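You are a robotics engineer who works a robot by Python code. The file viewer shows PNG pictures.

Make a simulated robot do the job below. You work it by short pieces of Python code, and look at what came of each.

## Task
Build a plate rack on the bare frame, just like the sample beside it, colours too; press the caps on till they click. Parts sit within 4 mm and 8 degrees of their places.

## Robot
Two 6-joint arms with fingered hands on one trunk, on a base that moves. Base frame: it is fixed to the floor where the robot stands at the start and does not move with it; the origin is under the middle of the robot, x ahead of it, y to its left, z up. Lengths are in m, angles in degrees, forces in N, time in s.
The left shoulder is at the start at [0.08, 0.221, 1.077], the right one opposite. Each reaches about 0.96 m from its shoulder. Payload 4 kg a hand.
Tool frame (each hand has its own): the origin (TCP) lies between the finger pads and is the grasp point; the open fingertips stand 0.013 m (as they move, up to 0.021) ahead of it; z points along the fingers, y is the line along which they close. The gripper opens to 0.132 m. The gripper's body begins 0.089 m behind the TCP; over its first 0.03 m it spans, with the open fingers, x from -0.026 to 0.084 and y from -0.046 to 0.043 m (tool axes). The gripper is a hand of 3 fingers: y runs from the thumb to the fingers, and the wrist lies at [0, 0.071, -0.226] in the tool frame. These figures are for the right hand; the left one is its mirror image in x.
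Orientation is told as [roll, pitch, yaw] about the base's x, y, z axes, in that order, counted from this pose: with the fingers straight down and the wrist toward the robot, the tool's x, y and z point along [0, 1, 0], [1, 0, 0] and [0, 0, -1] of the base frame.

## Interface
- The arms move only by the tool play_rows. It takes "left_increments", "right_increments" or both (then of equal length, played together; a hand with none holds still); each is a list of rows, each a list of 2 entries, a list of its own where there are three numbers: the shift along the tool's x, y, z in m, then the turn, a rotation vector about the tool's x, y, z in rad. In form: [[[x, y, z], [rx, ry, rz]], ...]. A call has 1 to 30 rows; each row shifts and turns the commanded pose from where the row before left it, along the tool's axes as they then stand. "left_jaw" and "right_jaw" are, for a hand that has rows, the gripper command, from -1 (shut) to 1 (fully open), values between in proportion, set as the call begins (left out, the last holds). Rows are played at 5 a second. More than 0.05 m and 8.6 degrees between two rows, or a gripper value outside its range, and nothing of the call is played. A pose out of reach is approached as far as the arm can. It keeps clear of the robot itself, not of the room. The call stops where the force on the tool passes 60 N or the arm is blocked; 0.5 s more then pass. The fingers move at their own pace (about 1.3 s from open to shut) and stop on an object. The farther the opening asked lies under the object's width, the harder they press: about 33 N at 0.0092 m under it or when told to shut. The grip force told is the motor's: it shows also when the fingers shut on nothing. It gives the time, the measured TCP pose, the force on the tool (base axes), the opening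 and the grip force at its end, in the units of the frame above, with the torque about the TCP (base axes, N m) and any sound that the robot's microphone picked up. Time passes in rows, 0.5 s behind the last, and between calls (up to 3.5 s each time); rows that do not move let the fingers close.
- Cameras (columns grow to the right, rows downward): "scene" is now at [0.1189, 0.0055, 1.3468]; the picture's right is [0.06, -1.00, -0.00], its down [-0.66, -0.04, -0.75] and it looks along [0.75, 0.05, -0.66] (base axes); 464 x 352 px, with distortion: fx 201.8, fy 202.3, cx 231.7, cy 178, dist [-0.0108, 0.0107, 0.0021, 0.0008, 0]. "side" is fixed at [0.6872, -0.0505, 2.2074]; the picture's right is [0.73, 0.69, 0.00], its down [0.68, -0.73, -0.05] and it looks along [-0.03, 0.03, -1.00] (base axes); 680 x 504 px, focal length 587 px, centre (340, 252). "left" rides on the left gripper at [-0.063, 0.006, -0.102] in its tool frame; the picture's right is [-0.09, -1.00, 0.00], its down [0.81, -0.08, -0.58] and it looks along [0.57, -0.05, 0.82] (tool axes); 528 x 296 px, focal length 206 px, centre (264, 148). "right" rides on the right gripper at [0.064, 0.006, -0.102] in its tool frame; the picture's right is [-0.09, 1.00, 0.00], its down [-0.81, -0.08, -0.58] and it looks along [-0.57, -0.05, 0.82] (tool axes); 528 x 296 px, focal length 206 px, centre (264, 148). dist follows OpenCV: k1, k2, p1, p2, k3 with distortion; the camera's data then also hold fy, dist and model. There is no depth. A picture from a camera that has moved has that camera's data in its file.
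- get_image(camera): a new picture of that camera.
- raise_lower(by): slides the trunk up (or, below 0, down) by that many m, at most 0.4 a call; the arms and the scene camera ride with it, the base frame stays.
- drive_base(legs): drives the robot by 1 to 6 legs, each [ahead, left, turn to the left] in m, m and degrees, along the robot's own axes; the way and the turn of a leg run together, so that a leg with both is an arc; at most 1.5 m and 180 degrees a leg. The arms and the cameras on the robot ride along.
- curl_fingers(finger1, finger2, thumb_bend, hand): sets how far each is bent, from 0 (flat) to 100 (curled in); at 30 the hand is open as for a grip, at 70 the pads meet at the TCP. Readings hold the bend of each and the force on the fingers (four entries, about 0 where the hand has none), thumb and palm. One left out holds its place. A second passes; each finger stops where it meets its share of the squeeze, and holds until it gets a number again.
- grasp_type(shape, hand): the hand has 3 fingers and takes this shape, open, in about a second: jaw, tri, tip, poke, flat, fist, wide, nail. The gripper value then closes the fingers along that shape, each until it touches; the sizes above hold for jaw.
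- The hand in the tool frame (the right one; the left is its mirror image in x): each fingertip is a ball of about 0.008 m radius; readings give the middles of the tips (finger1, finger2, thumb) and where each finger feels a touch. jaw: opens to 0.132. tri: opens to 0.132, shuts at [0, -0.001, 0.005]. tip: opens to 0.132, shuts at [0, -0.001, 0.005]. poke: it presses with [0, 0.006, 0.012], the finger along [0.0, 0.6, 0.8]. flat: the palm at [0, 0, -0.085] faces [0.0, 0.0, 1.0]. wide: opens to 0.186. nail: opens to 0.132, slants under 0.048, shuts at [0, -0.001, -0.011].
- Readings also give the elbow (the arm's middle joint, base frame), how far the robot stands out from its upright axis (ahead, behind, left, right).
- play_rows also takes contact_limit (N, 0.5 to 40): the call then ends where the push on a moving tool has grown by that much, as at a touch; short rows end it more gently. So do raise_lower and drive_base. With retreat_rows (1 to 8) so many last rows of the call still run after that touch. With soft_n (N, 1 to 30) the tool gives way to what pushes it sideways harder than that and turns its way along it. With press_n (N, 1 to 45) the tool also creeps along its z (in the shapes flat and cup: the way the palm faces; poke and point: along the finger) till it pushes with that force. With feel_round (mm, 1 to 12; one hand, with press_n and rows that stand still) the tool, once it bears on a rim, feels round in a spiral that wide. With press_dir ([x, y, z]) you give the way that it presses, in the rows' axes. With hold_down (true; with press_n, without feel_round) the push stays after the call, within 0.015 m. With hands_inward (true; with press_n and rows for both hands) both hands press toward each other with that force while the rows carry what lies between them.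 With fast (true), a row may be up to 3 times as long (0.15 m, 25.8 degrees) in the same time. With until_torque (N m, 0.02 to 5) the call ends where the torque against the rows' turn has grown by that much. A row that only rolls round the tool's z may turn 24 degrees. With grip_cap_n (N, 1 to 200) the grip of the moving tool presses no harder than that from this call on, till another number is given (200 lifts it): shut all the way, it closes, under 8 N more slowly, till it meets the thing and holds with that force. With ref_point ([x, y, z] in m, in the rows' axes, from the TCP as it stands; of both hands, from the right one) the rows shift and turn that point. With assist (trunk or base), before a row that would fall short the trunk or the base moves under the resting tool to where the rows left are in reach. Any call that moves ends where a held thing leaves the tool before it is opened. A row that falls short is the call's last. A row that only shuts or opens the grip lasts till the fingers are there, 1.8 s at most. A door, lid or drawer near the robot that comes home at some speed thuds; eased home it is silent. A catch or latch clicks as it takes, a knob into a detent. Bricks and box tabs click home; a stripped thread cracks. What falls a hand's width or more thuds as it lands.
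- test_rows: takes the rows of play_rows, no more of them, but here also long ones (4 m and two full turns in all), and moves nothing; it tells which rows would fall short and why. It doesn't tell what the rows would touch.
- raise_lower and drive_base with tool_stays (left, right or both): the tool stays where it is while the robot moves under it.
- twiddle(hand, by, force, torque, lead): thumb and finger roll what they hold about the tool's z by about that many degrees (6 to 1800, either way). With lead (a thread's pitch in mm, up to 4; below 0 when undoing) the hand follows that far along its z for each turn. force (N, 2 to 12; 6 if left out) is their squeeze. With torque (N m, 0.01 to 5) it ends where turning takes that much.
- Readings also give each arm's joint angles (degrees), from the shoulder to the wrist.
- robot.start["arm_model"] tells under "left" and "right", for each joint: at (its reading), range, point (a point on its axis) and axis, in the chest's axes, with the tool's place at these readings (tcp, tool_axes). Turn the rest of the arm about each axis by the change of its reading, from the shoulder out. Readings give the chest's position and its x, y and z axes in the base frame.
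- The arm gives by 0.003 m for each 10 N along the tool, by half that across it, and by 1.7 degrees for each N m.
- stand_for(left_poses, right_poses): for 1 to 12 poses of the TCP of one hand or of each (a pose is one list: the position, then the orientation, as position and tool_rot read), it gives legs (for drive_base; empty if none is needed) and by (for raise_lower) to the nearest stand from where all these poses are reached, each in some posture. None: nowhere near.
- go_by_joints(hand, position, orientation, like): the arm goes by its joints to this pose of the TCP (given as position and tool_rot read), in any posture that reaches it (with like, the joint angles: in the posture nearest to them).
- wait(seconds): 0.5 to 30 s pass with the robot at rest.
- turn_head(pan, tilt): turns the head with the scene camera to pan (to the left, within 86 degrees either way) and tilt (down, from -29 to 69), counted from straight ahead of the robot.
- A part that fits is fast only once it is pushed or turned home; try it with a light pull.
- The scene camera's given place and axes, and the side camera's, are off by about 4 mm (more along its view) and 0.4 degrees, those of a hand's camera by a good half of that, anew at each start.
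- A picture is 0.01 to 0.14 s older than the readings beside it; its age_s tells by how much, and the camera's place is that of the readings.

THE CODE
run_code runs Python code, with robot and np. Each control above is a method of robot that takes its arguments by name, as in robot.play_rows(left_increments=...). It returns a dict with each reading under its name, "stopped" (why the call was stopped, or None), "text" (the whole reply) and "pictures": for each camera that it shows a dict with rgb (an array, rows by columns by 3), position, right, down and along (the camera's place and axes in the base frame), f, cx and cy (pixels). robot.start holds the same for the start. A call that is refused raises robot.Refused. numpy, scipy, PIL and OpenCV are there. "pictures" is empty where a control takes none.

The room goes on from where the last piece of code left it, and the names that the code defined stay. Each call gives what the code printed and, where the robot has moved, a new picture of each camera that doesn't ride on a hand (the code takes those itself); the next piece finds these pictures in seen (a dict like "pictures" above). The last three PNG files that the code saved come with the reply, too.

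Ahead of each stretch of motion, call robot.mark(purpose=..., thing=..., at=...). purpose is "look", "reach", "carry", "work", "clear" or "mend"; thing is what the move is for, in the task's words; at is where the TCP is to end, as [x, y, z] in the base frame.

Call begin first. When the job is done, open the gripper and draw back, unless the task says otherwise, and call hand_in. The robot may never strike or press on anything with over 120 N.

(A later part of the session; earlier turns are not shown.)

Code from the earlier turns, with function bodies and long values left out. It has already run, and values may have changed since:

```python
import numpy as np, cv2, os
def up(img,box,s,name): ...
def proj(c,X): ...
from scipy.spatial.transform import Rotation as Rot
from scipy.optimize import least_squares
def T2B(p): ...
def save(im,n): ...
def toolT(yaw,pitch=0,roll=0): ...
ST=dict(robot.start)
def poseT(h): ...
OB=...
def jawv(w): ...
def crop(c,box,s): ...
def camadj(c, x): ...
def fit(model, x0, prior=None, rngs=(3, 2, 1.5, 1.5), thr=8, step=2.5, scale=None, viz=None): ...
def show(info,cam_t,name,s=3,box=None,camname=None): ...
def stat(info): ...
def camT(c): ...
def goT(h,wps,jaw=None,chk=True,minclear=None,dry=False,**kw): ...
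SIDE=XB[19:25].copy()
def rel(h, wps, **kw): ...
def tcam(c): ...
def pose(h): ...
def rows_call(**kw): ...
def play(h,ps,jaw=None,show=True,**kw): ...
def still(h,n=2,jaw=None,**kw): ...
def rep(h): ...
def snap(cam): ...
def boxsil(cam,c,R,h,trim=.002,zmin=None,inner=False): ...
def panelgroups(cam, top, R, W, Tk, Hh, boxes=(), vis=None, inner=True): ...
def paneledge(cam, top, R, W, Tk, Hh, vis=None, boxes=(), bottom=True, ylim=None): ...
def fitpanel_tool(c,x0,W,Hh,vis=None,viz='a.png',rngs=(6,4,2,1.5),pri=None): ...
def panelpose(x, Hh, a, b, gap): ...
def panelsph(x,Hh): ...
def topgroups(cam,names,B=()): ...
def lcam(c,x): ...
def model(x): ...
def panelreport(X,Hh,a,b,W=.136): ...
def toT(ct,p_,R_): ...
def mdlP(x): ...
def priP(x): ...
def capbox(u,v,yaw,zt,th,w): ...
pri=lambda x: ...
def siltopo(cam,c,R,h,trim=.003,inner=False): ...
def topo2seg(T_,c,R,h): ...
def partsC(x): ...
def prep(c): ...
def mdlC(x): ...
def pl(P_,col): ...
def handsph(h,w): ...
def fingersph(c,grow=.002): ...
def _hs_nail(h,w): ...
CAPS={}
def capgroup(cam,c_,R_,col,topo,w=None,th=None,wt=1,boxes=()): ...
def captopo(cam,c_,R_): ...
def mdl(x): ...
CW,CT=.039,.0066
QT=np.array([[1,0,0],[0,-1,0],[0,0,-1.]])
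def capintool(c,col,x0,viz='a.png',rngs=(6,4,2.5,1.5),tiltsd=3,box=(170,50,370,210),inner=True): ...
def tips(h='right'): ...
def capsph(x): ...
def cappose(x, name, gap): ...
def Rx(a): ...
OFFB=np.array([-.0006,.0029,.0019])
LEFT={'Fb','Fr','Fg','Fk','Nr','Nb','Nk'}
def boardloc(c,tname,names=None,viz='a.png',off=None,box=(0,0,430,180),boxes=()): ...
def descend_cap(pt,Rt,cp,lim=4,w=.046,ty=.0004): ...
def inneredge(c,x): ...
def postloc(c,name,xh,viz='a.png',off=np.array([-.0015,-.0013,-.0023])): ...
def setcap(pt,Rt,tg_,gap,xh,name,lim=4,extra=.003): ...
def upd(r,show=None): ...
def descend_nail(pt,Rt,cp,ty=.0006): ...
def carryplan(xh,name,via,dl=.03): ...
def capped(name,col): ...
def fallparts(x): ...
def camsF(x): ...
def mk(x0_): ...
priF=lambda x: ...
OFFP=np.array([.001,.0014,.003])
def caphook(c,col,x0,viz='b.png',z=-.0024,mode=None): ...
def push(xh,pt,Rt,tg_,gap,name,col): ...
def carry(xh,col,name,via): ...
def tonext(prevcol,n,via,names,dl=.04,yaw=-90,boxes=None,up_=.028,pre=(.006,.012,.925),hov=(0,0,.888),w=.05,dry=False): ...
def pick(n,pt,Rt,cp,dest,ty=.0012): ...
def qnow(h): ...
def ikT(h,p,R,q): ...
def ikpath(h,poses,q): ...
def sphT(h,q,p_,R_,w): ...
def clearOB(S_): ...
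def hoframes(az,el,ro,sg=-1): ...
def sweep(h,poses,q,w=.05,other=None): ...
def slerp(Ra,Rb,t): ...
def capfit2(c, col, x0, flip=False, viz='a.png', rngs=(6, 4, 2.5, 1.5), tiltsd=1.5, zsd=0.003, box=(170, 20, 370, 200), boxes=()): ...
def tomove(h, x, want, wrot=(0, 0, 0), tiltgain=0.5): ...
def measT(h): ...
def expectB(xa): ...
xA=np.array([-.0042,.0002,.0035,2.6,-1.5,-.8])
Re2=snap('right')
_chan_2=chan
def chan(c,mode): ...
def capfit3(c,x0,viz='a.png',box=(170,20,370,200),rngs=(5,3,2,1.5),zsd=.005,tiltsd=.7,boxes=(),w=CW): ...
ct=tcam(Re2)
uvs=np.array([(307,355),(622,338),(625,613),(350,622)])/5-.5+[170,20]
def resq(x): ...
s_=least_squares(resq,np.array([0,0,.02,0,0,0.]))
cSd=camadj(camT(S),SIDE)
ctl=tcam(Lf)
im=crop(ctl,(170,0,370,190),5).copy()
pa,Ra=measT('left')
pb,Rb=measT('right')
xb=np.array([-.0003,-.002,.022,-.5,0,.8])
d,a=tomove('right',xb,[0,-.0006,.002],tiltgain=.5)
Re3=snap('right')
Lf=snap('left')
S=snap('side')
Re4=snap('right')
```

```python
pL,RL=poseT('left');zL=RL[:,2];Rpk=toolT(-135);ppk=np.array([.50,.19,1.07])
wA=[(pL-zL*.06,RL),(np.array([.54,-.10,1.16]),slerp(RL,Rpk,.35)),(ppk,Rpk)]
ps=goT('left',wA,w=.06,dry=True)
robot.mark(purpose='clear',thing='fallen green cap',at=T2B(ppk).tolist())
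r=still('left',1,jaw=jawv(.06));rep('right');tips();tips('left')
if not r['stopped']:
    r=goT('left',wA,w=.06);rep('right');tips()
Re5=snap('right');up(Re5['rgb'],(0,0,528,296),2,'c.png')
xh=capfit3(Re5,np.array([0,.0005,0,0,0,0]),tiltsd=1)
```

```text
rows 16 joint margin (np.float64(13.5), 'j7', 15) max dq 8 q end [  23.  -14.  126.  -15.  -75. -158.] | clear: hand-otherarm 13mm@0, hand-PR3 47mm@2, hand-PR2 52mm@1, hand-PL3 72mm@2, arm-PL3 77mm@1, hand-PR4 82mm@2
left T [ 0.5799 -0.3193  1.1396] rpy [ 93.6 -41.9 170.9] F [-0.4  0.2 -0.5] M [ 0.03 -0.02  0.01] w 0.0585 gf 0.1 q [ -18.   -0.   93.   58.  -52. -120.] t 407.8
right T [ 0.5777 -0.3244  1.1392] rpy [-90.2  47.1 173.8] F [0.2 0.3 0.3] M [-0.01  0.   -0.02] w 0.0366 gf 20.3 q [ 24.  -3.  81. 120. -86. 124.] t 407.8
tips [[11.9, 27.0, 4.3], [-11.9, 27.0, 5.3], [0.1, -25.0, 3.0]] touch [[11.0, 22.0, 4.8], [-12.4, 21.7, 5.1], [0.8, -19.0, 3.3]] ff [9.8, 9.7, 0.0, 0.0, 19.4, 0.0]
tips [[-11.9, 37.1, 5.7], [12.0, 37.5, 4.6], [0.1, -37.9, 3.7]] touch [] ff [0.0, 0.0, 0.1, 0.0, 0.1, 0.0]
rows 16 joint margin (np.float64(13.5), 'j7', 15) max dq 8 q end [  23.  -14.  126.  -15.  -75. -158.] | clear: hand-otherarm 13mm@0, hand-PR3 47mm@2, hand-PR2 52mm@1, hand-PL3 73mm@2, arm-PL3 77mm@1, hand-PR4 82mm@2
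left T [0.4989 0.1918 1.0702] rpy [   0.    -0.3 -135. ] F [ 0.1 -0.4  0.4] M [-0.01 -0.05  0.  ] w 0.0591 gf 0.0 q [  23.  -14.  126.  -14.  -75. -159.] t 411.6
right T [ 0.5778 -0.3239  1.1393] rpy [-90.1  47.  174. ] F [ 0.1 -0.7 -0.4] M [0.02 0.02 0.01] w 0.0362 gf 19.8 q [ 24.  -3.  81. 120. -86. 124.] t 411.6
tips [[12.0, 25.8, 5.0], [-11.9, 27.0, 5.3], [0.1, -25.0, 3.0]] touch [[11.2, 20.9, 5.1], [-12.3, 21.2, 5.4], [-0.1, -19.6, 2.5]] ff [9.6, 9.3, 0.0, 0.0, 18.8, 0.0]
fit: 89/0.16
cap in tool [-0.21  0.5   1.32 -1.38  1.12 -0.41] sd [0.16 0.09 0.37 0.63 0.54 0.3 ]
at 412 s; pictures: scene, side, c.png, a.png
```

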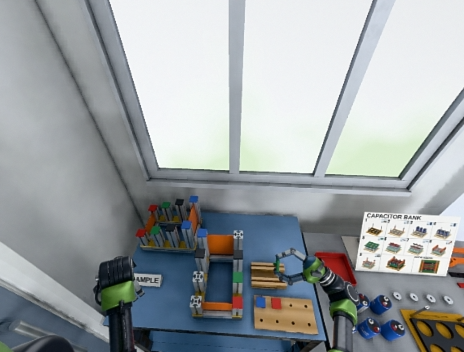

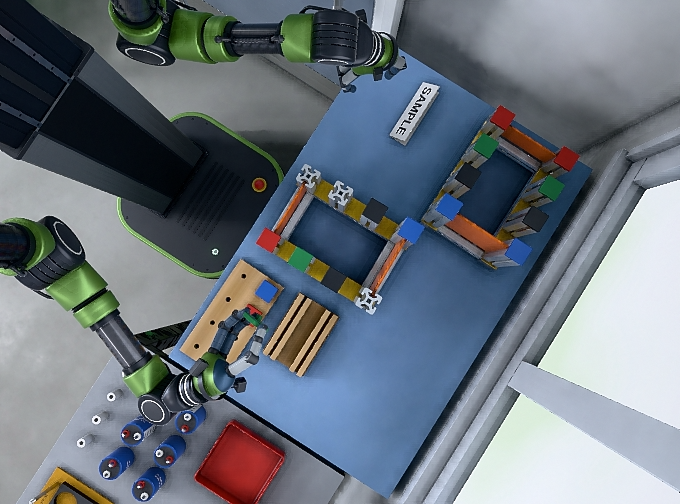

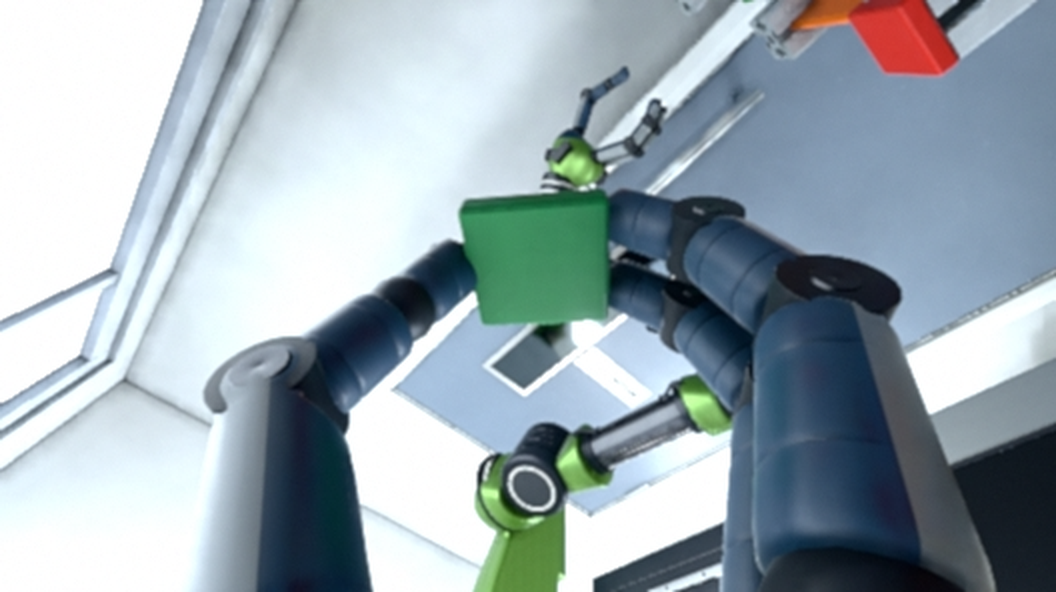

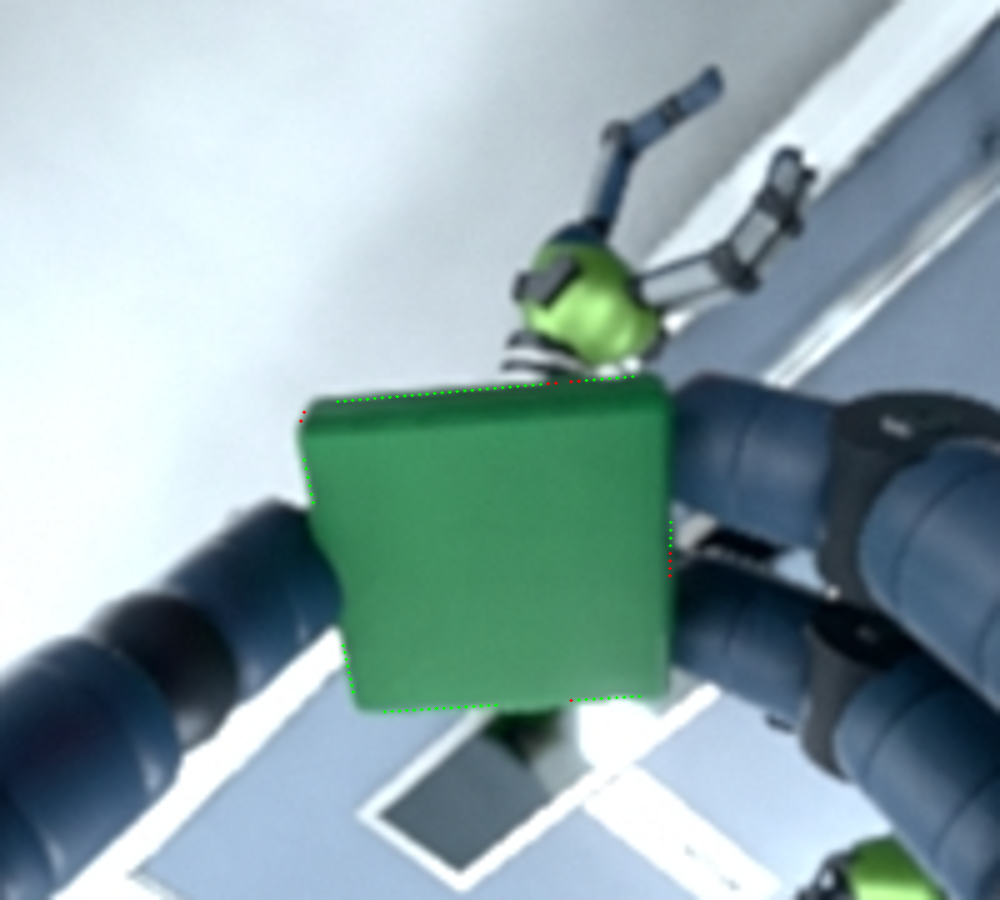

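```python
xh=np.array([.0001,.00055,.0008,-.8,.6,-.4])
pH,RH=cappose(xh,'L2',.018);pHc=pH+OFFP;pc_,Rc_=poseT('right')
wps=[(np.array([.572,-.19,1.105]),slerp(Rc_,RH,.65)),(pHc+[0,-.03,.025],RH),(pHc,RH)]
ps=goT('right',wps,held=capsph(xh),dry=True,dl=.035,da=7,ease=2.5,blend=2)
robot.mark(purpose='carry',thing='green cap',at=T2B(pH-[0,0,.018]).tolist())
r=play('right',ps);tips()
c7=snap('right');up(c7['rgb'],(0,0,528,296),2,'c.png')
x7=capfit3(c7,xh,viz='b.png',w=.0388,zsd=.0007);x7b=capfit2(c7,'g',xh,viz=None,tiltsd=.7,zsd=.0007)
pt,Rt,tg_,gap=postloc(c7,'L2',x7,off=-OFFP)
```

```text
rows 18 joint margin (np.float64(28.8), 'j6', 4) max dq 7 q end [-39.  18.  84.  32. -77. 128.] | clear: held-PL2 9mm@17, hand-PL2 16mm@17, held-PL3 39mm@17, hand-PL3 39mm@17, hand-PR2 49mm@12, hand-PR3 52mm@12
right T [ 0.57   -0.0229  1.0364] rpy [ -0.2   0.8 -88.4] F [ 0.2 -0.   0.4] M [ 0.03 -0.01  0.01] w 0.0362 gf 19.8 q [-39.  17.  86.  32. -77. 128.] t 416.4
tips [[12.0, 25.8, 5.0], [-11.9, 27.0, 5.3], [0.1, -25.0, 3.0]] touch [[10.6, 21.6, 5.0], [-11.5, 20.7, 4.8], [0.1, -19.0, 2.6]] ff [9.7, 9.3, 0.1, 0.0, 18.8, 0.1]
fit: 104/0.12
cap in tool [ 0.75  0.4   0.23 -1.99  0.02 -0.35] sd [0.12 0.07 0.25 0.51 0.41 0.26]
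fit: 102/0.17
cap in tool [-0.12  0.44  1.68 -2.    1.01 -0.67] sd [0.14 0.09 0.31 0.53 0.45 0.28]
fit: 7/0.33 19/0.15 48/0.23 95/0.15 0/0.00 37/0.16 16/0.20 28/0.51 39/0.26 6/0.14 0/0.00 0/0.00 0/0.00 0/0.00 0/0.00 0/0.00
off [-2.1 -1.5 -2.6] [-0.11  0.17 -0.05] [-0.12 -0.17] sd [0.24 0.22 0.37]
peg off mm [-0.63 -1.34] gap 18.4 turn needed [ 1.32 -0.38  0.09]
at 416 s; pictures: scene, side, c.png, b.png, a.png
```

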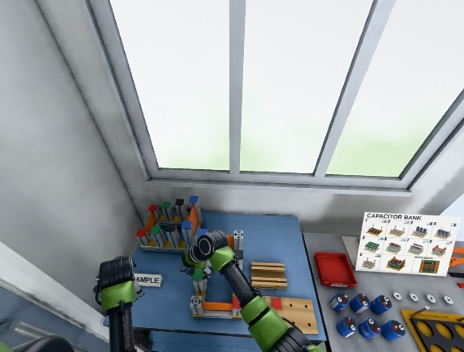

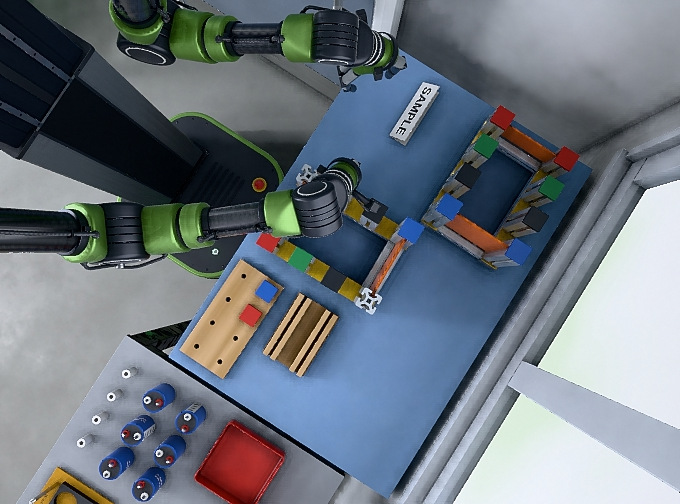

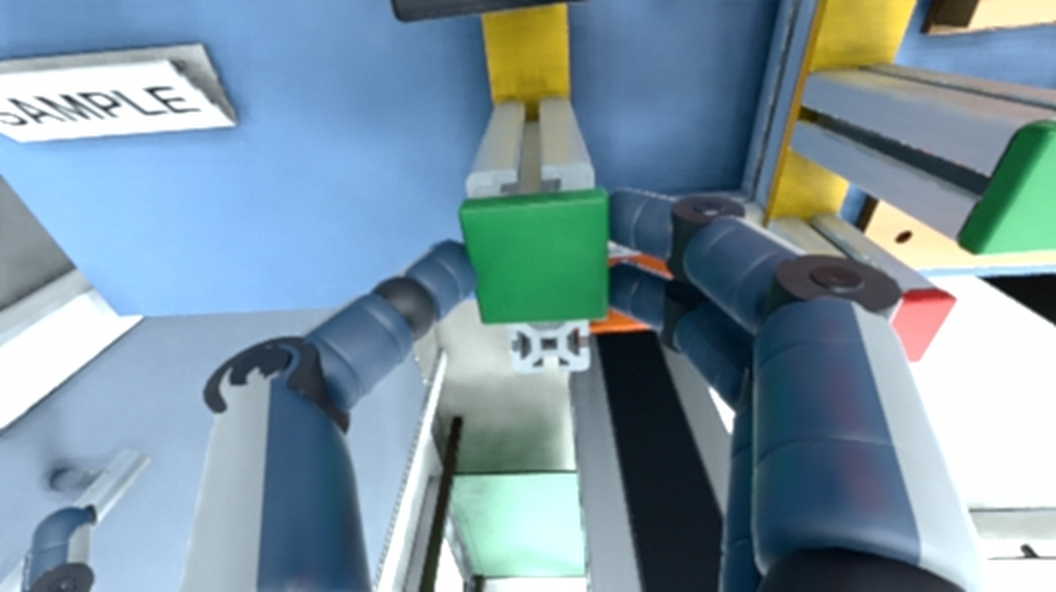

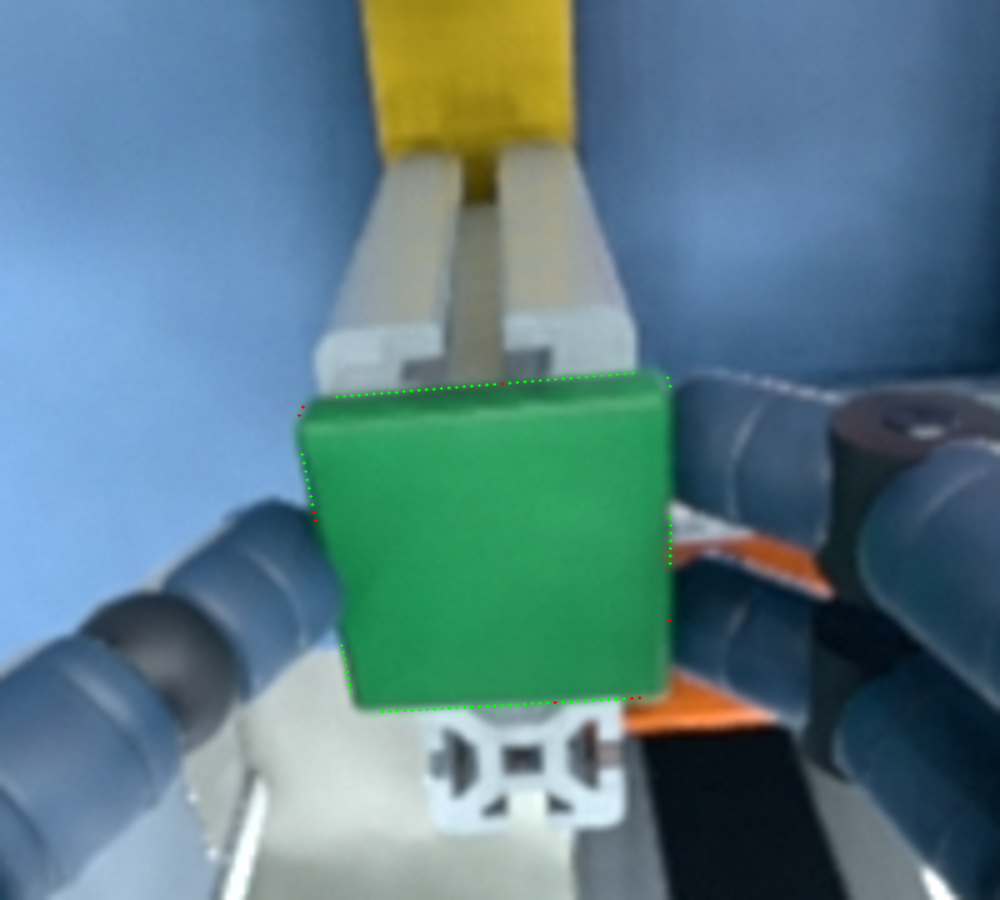

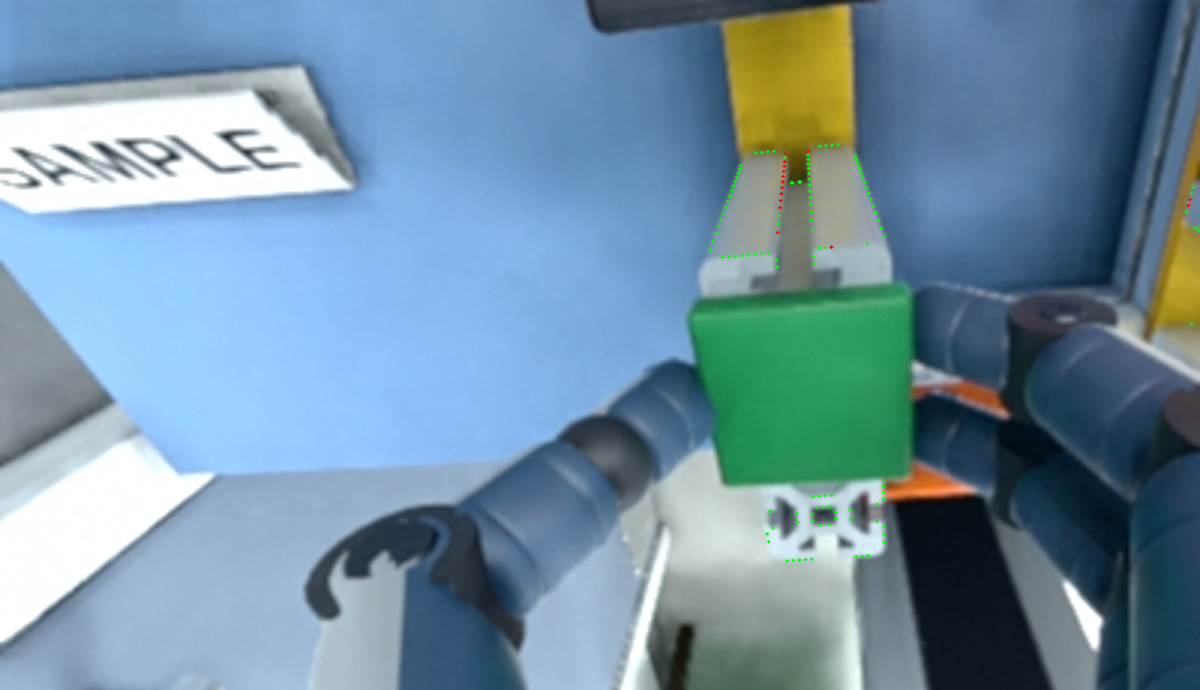

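```python
xh=np.array([.0004,.00042,.0008,-1.1,.3,-.45])
pt,Rt,tg_,gap=postloc(c7,'L2',xh,off=-OFFP,viz=None)
robot.mark(purpose='work',thing='green cap',at=T2B(np.r_[tg_,pt[2]-gap]).tolist())
r=setcap(pt,Rt,tg_,gap,xh,'L2',lim=7,extra=.008)
c8=snap('right');up(c8['rgb'],(170,0,370,190),5,'c.png')
x8=capfit3(c8,xh,viz=None,w=.0388,zsd=.002);_=postloc(c8,'L2',x8,off=-OFFP,viz=None)
```

```text
fit: 7/0.33 19/0.15 48/0.23 95/0.15 0/0.00 37/0.16 16/0.20 28/0.51 39/0.26 6/0.14 0/0.00 0/0.00 0/0.00 0/0.00 0/0.00 0/0.00
off [-2.1 -1.5 -2.6] [-0.11  0.17 -0.05] [-0.12 -0.17] sd [0.24 0.22 0.37]
peg off mm [-0.9  -1.08] gap 17.8 turn needed [ 0.42 -0.12 -0.  ]
  HEARD: snap
STOPPED: stopped in row 10 (right hand): the force on the tool changed by as much as was asked; the commanded pose now lies on the row's line, as far along as the tool got
right T [ 0.5698 -0.0217  1.0189] rpy [ -0.3   1.2 -88.5] F [-0.6  0.3  3. ] M [ 0.13 -0.01  0.  ] w 0.0365 gf 20.1 q [-39.  17.  83.  33. -74. 126.] t 418.9
tips [[12.0, 25.8, 5.0], [-12.1, 26.1, 4.9], [0.1, -25.0, 3.0]] touch [[11.3, 20.8, 5.0], [-12.1, 21.1, 5.5], [-0.3, -19.2, 3.0]] ff [9.9, 9.8, 0.0, 0.0, 19.7, 0.0]
went down 17.5 of gap 17.8
fit: 110/0.17
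cap in tool [ 0.9   0.44 -0.26 -2.08 -0.39 -0.84] sd [0.13 0.08 0.29 0.51 0.44 0.29]
fit: 2/1.29 16/0.14 68/0.28 100/0.19 0/0.00 64/0.14 0/0.00 34/0.45 45/0.34 6/0.14 0/0.00 0/0.00 0/0.00 0/0.00 0/0.00 0/0.00
off [-2.1 -1.7 -2.5] [ 0.02 -0.03  0.02] [-0.04 -0.14] sd [0.24 0.2  0.3 ]
peg off mm [0.39 0.17] gap 1.5 turn needed [ 0.89 -0.62 -0.42]
at 419 s; pictures: scene, side, c.png
```

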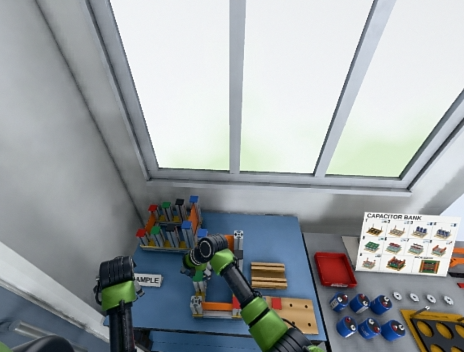

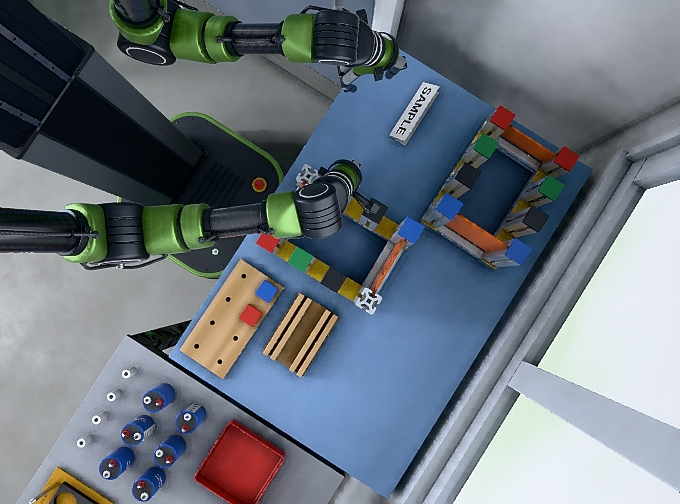

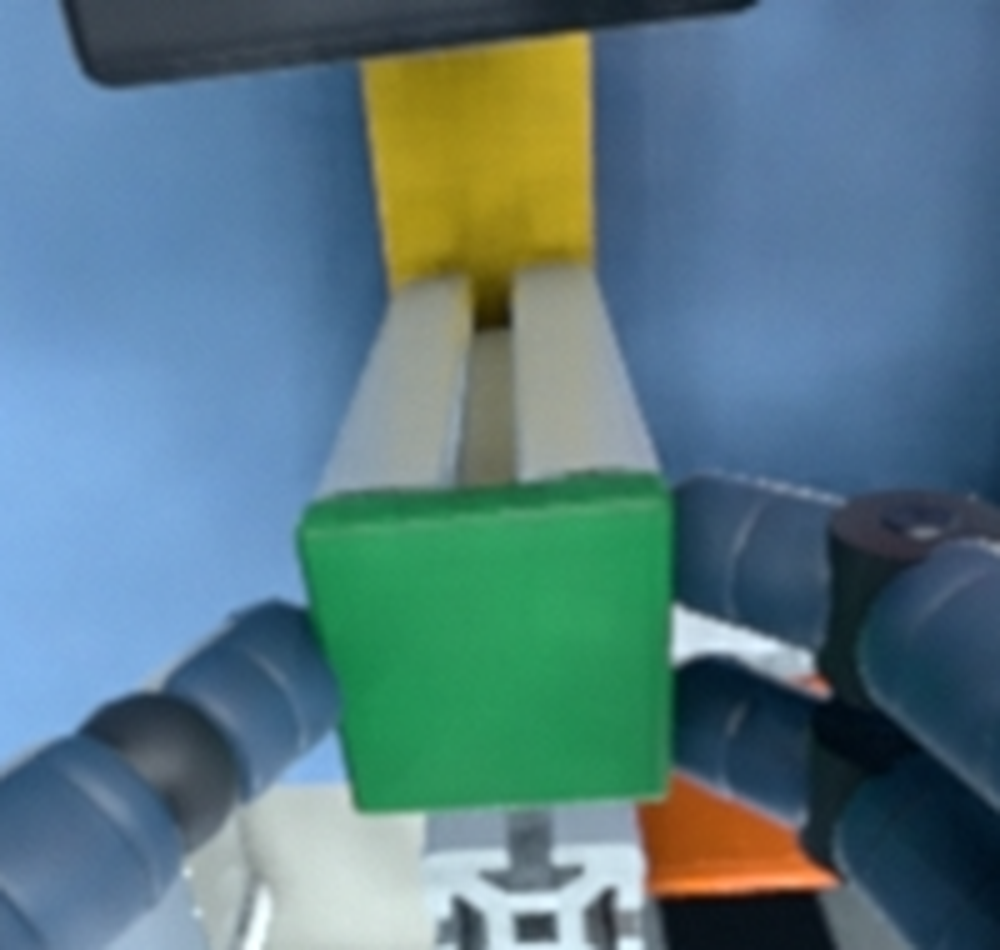

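```python
capped('L2','g')
pc_,Rc_=poseT('right')
robot.mark(purpose='clear',thing='green cap',at=T2B(pc_+[0,0,.03]).tolist())
upd(robot.grasp_type(shape='nail',hand='right'),'right')
n='Fr';v_=CAPS[n];Rg=toolT(-90+v_[2]);pc_,Rc_=poseT('right')
wps=[(pc_+[0,0,.034],Rc_),(np.array([.555,-.15,1.06]),Rg),(np.array([.542,-.29,1.04]),Rg),(np.r_[v_[:2],0]+[.002,.004,.93],Rg),(np.r_[v_[:2],.888]+OFFB,Rg)]
ps=goT('right',wps,w=.06,dry=True)
robot.mark(purpose='reach',thing='red cap',at=T2B(np.r_[v_[:2],.865]).tolist())
r=play('right',ps,jaw=jawv(.05));tips()
Rc1=snap('right');up(Rc1['rgb'],(0,0,528,296),2,'c.png')
pt,Rt,cp=boardloc(Rc1,'Fr',['Fb'])
```

```text
right T [ 0.5697 -0.0222  1.0178] rpy [ -0.2   1.  -88.5] F [ 1.1  0.6 -0.9] M [-0.04 -0.01 -0.01] w 0.1315 gf 0.1 q [-39.  17.  83.  33. -74. 126.] t 419.8
rows 14 joint margin (np.float64(17.6), 'j6', 8) max dq 6 q end [  2.  -4.  87.  40. -85.  84.] | clear: hand-PL2 20mm@0, hand-CFb 23mm@13, hand-CFr 26mm@13, hand-board 30mm@13, hand-PR2 35mm@7, hand-PL3 41mm@0
right T [ 0.5362 -0.3511  0.8899] rpy [  0.1  -0.2 -90.7] F [ 0.8  0.3 -0.5] M [ 0.03 -0.07  0.03] w 0.0503 gf 0.0 q [  3.  -5.  88.  40. -86.  84.] t 423.9
tips [[12.4, 33.4, -9.8], [-11.8, 32.0, -9.3], [0.3, -33.4, -10.5]] touch [] ff [0.1, 0.1, 0.0, 0.1, 0.0, 0.0]
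fit: 98/0.25 68/0.10 194/0.11
off [-0.1 -2.8 -1.7] [ 0.03  0.47 -0.07] cap [ 0.5366 -0.3544 -0.878 ] tool [ 0.5363 -0.3543  0.8885] [ -0.4331  -0.21   -90.7329]
at 424 s; pictures: scene, side, c.png, a.png
```

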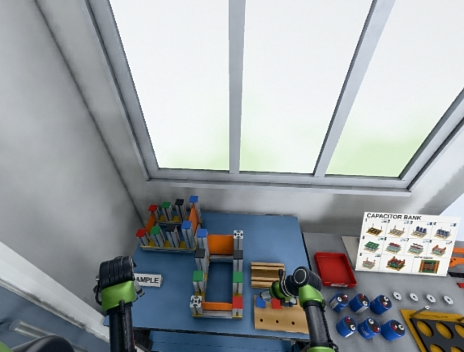

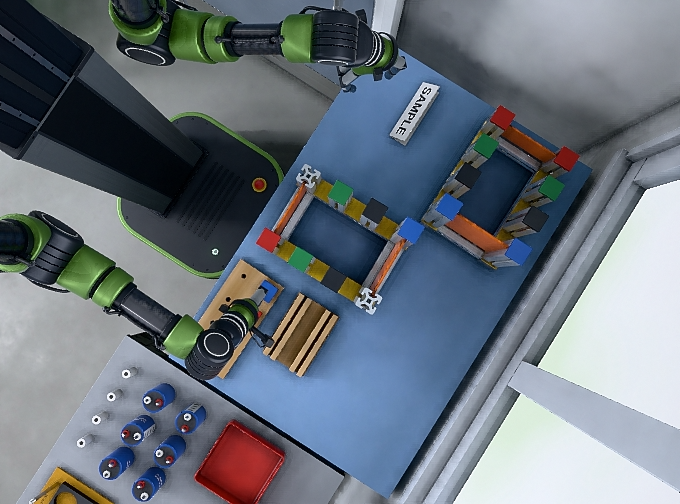

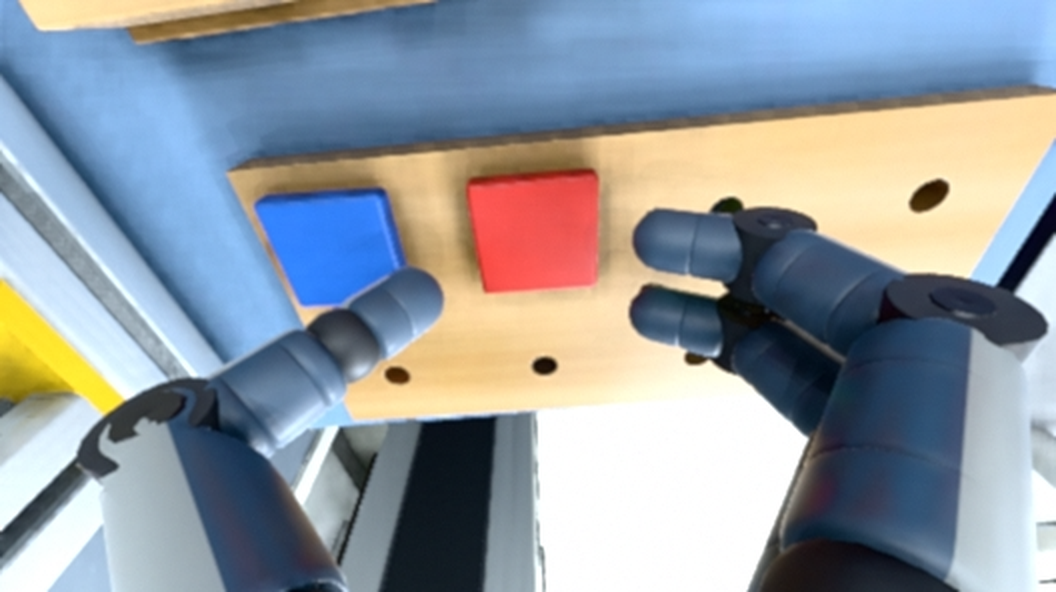

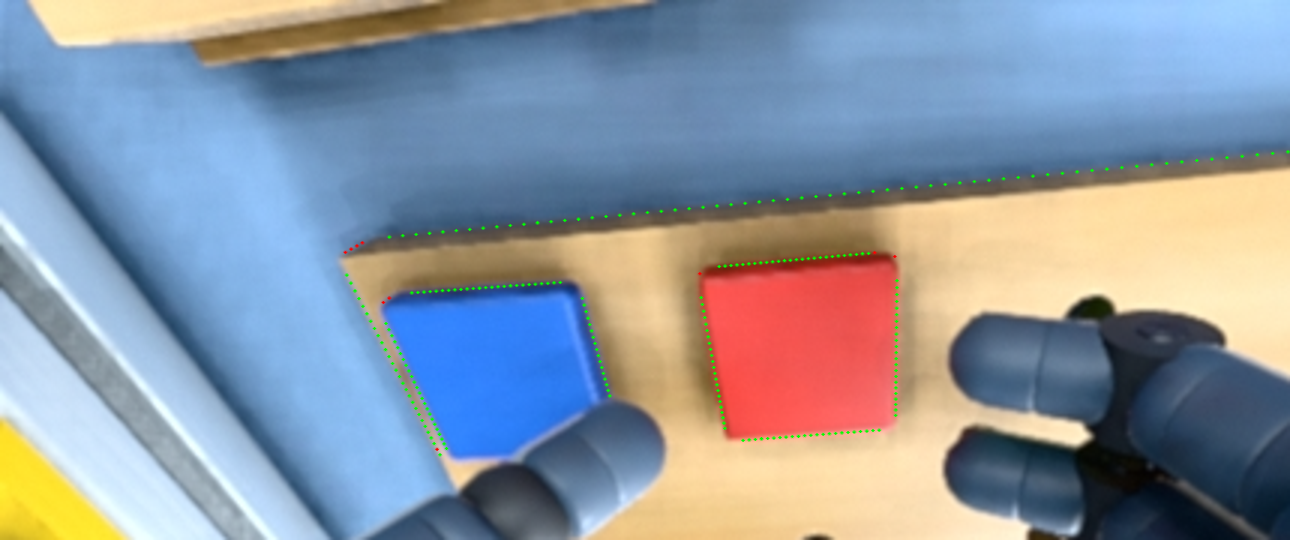

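```python
xh=pick('Fr',pt,Rt,cp,'L1')
```

```text
d [ 0.0002 -0.0012 -0.023 ] a [ 0.1224 -0.2616 -0.1443]
right T [ 0.5368 -0.3528  0.8664] rpy [  0.1  -0.1 -90.6] F [0.4 1.4 0.6] M [-0.03 -0.   -0.01] w 0.0503 gf 0.0 q [  3.  -4.  82.  40. -83.  81.] t 425.2
tips [[12.4, 33.4, -9.8], [-11.8, 32.0, -9.3], [0.3, -33.4, -10.5]] touch [] ff [0.0, 0.1, 0.1, 0.1, 0.0, 0.0]
fit: 149/0.23
before closing [ 0.44 -1.53 -5.09  0.05  0.97  0.5 ]
right T [ 0.5372 -0.3519  0.8682] rpy [  0.1  -0.1 -90.7] F [ 0.2 -0.5  2.5] M [ 0.06 -0.02  0.01] w 0.0296 gf 13.4 q [  3.  -4.  83.  40. -83.  81.] t 427.3
tips [[12.0, 23.2, -11.0], [-11.2, 22.2, -11.6], [-0.2, -23.2, -13.3]] touch [[13.1, 19.3, -2.6], [-10.4, 18.9, -2.4], [-1.6, -21.0, -3.0]] ff [4.7, 4.9, 0.0, 0.0, 10.5, 0.1]
right T [ 0.5349 -0.3521  0.8777] rpy [  0.1  -0.1 -90.6] F [ 0.3  0.1 -0.1] M [0.02 0.04 0.02] w 0.0288 gf 15.1 q [  3.  -4.  85.  40. -84.  82.] t 428.7
tips [[12.0, 23.2, -11.0], [-11.2, 22.2, -11.6], [-0.2, -22.8, -12.8]] touch [[13.0, 19.6, -3.2], [-10.7, 18.2, -3.2], [-2.3, -21.6, -1.2]] ff [6.4, 5.5, 0.1, 0.0, 12.6, 0.1]
fit: 99/0.08
held [ 0.03 -2.36 -1.61 -0.66 -0.24  0.4 ]
fit: 99/0.10
hooked [ 0.55 -2.32 -2.4  -0.82 -0.19  0.38] w 38.77
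at 429 s; pictures: scene, side, a.png
```

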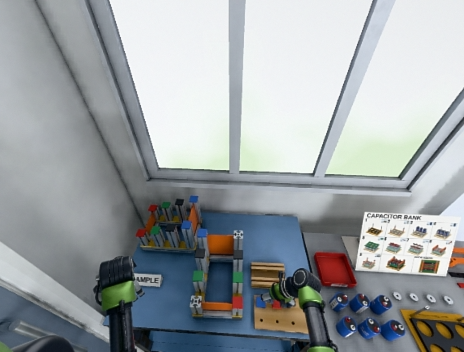

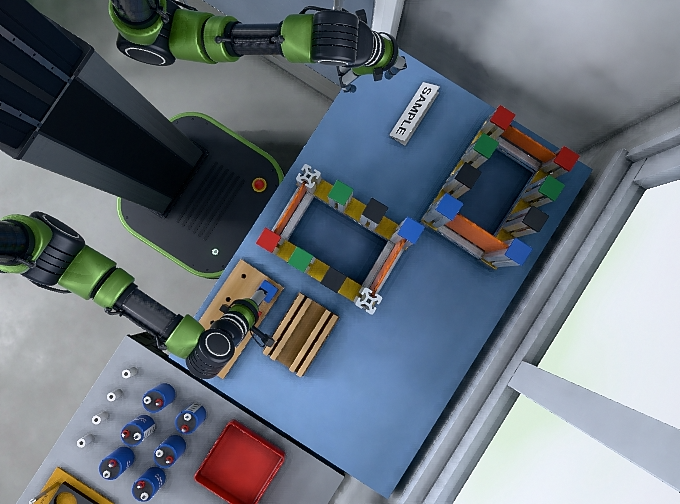

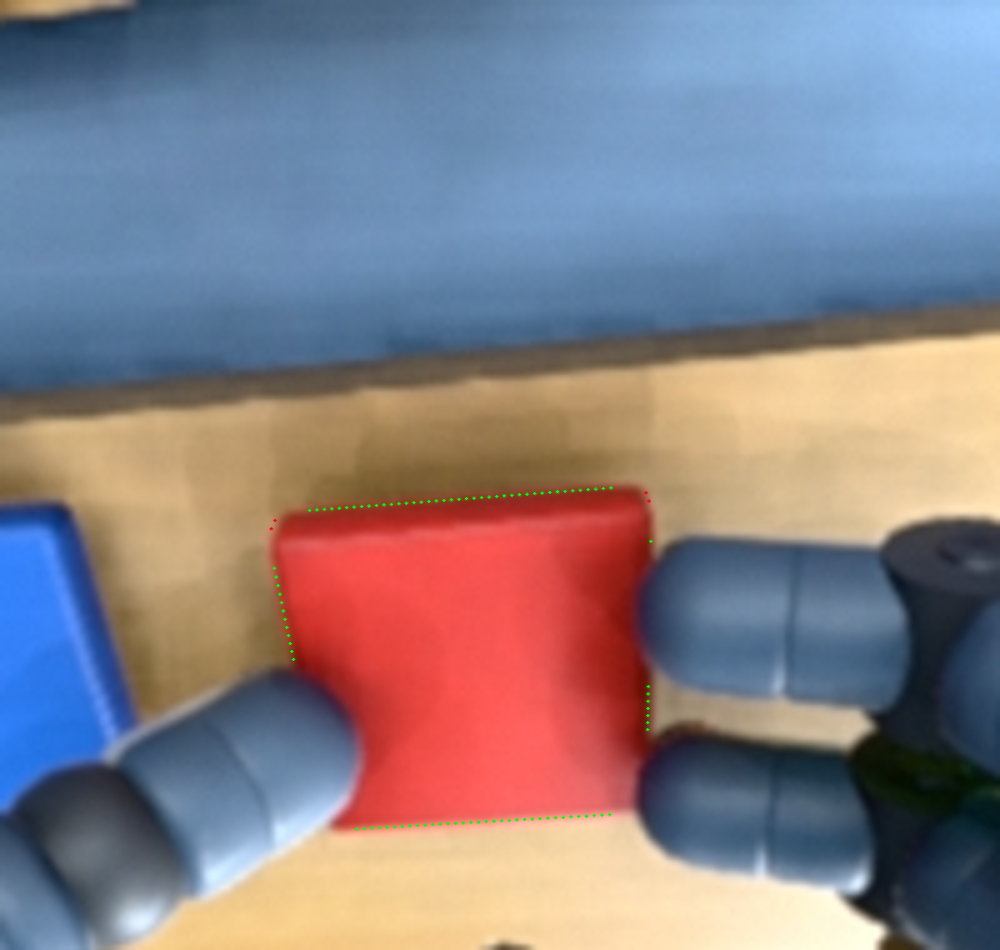

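```python
LEFT.discard('Fr');OB.pop('CFr',None)
xh_lift=xh.copy()
via=[(.525,-.335,.96),(.51,-.275,1.025),(.497,-.13,1.03)]
_=carryplan(xh,'L1',via)
xh,pt,Rt,tg_,gap=carry(xh,'r','L1',via)
```

```text
rows 18 joint margin (np.float64(19.3), 'j6', 6) max dq 5 q end [-46.   7.  93.  30. -72. 131.] | clear: held-board 2mm@0, held-PL1 9mm@17, held-top 14mm@0, hand-CFb 22mm@0, held-CFb 22mm@0, held-panS 22mm@17
rows 18 joint margin (np.float64(19.3), 'j6', 6) max dq 5 q end [-46.   7.  93.  30. -72. 131.] | clear: held-board 2mm@0, held-PL1 9mm@17, held-top 14mm@0, hand-CFb 22mm@0, held-CFb 22mm@0, held-panS 22mm@17
right T [ 0.4894 -0.029   1.004 ] rpy [  0.2   1.  -88. ] F [0.7 0.5 0.2] M [ 0.05  0.03 -0.01] w 0.0287 gf 15.4 q [-46.   6.  94.  30. -72. 131.] t 433.4
tips [[12.0, 23.2, -11.0], [-11.2, 22.2, -11.6], [-0.2, -22.8, -12.8]] touch [[13.5, 19.2, -2.3], [-10.4, 18.7, -3.1], [-1.4, -20.8, -2.0]] ff [6.3, 6.4, 0.1, 0.1, 13.1, 0.1]
fit: 99/0.15
hooked [ 0.9  -1.94 -2.4  -0.71 -0.16  0.44] w 38.43
fit: 32/0.39 56/0.32 0/0.00 0/0.00 0/0.00 17/0.08 21/0.83 32/0.36 6/0.13 0/0.00 0/0.00 0/0.00 0/0.00 0/0.00 0/0.00 0/0.00 0/0.00 57/0.13
off [-1.  -2.  -2.1] [-0.11  0.11  0.04] [-0.1  -0.02] sd [0.31 0.26 0.67]
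peg off mm [-0.33 -1.96] gap 19.6 turn needed [-0.1  -0.13  0.16]
at 433 s; pictures: scene, side, c.png, b.png, a.png
```

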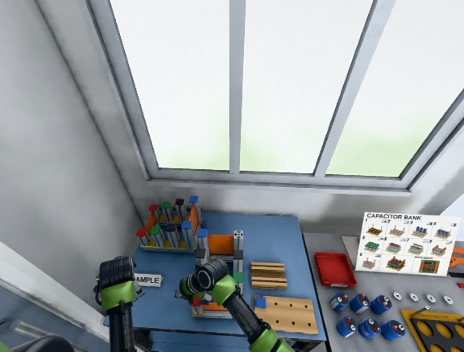

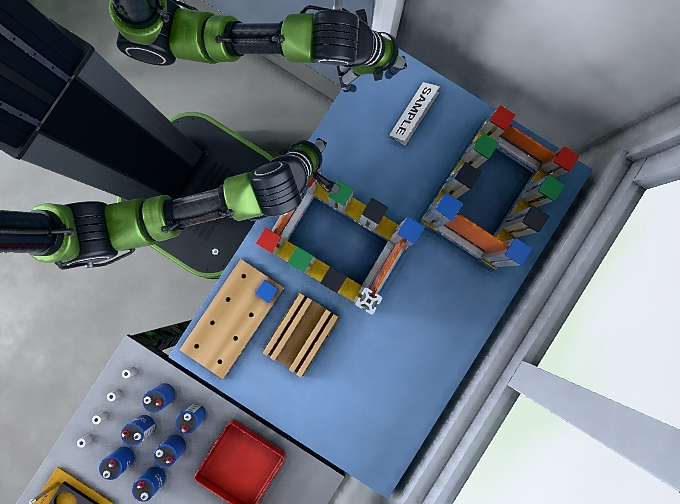

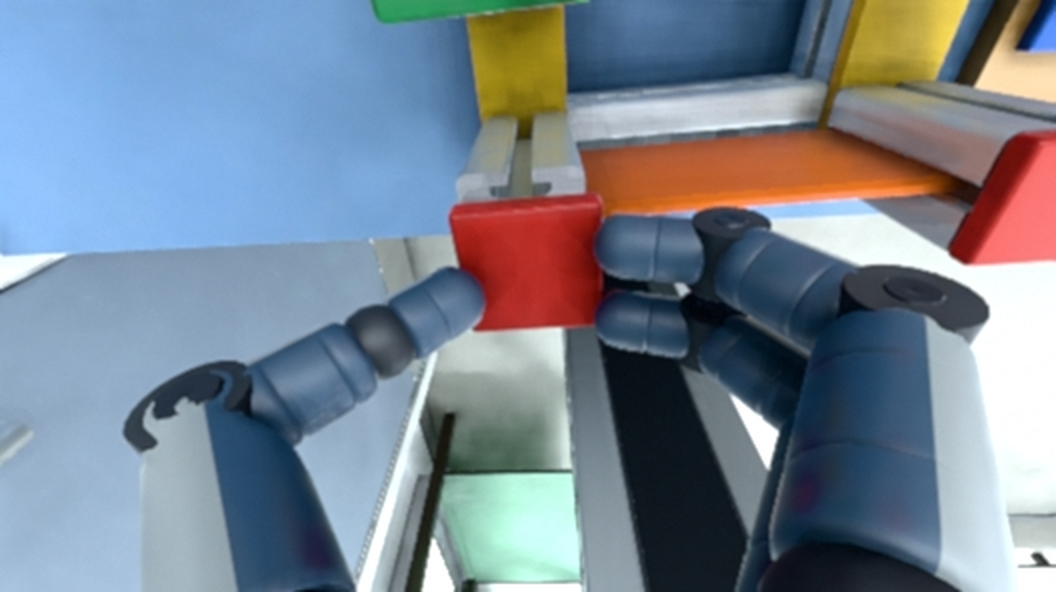

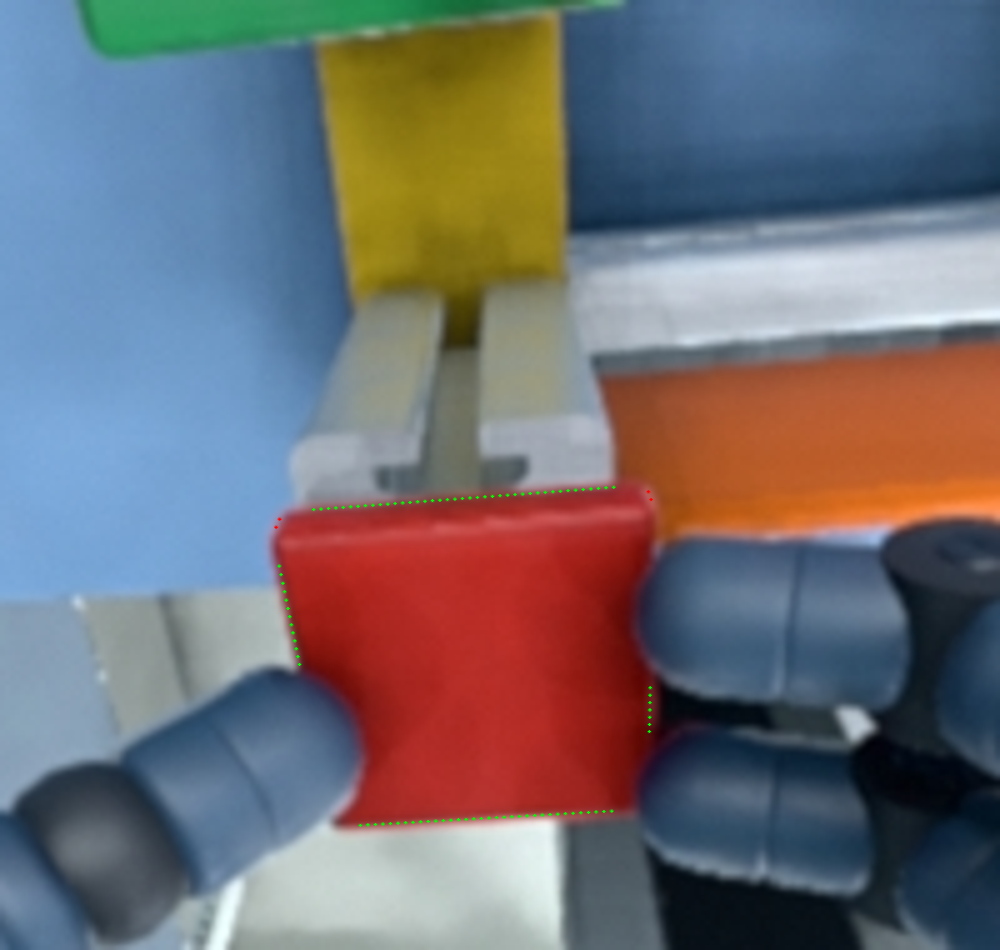

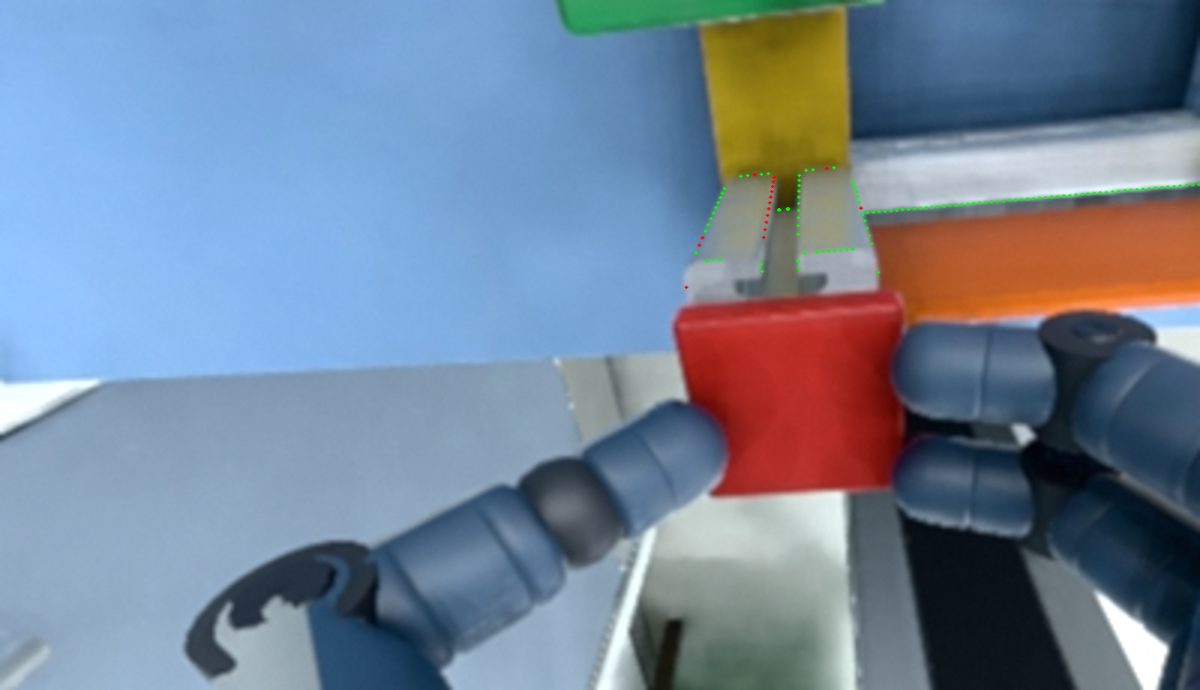

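```python
print(xh,pt,tg_,gap)
print(measT('right'))
```

```text
[ 0.0009 -0.0019 -0.0024 -0.7095 -0.1611  0.4385] [ 0.4876 -0.031   1.0027] [ 0.4887 -0.0271] 0.019609359645376467
(array([ 0.4894, -0.029 ,  1.004 ]), array([[ 0.9994,  0.0349,  0.0029],
       [ 0.0348, -0.9992,  0.0176],
       [ 0.0035, -0.0175, -0.9998]]))
at 433 s; pictures: none, as the robot has not moved
```

```python
r=push(xh,pt,Rt,tg_,gap,'L1','r')
print(measT('right'))
```

```text
HEARD: snap
STOPPED: stopped in row 11 (right hand): the force on the tool changed by as much as was asked; the commanded pose now lies on the row's line, as far along as the tool got
right T [ 0.4904 -0.0265  0.9866] rpy [  0.1   0.9 -88.1] F [-0.6 -0.2  0. ] M [-0.04 -0.02  0.  ] w 0.029 gf 14.8 q [-46.   7.  91.  30. -70. 130.] t 436.0
tips [[12.0, 23.2, -11.0], [-11.2, 22.2, -11.6], [-0.2, -22.8, -12.8]] touch [[12.1, 19.6, -2.8], [-10.6, 19.4, -3.6], [-0.7, -21.5, -1.9]] ff [7.1, 6.2, 0.0, 0.1, 13.5, 0.0]
went down 17.4 of gap 19.6
fit: 92/0.19
hooked [ 0.83 -1.75 -2.4  -0.85  0.08  0.2 ] w 38.6
fit: 40/0.21 39/0.37 0/0.00 0/0.00 0/0.00 0/0.00 26/0.46 36/0.43 9/0.15 0/0.00 0/0.00 0/0.00 0/0.00 0/0.00 0/0.00 0/0.00 0/0.00 61/0.16
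off [-2.  -1.7 -2.3] [-0.37  0.1   0.03] [-0.12 -0.01] sd [0.33 0.27 0.73]
peg off mm [0.95 0.25] gap 0.8 turn needed [ 0.33  0.12 -0.02]
(array([ 0.4904, -0.0265,  0.9866]), array([[ 0.9994,  0.0332,  0.0012],
       [ 0.0331, -0.9993,  0.0158],
       [ 0.0017, -0.0157, -0.9999]]))
at 436 s; pictures: scene, side, c.png
```

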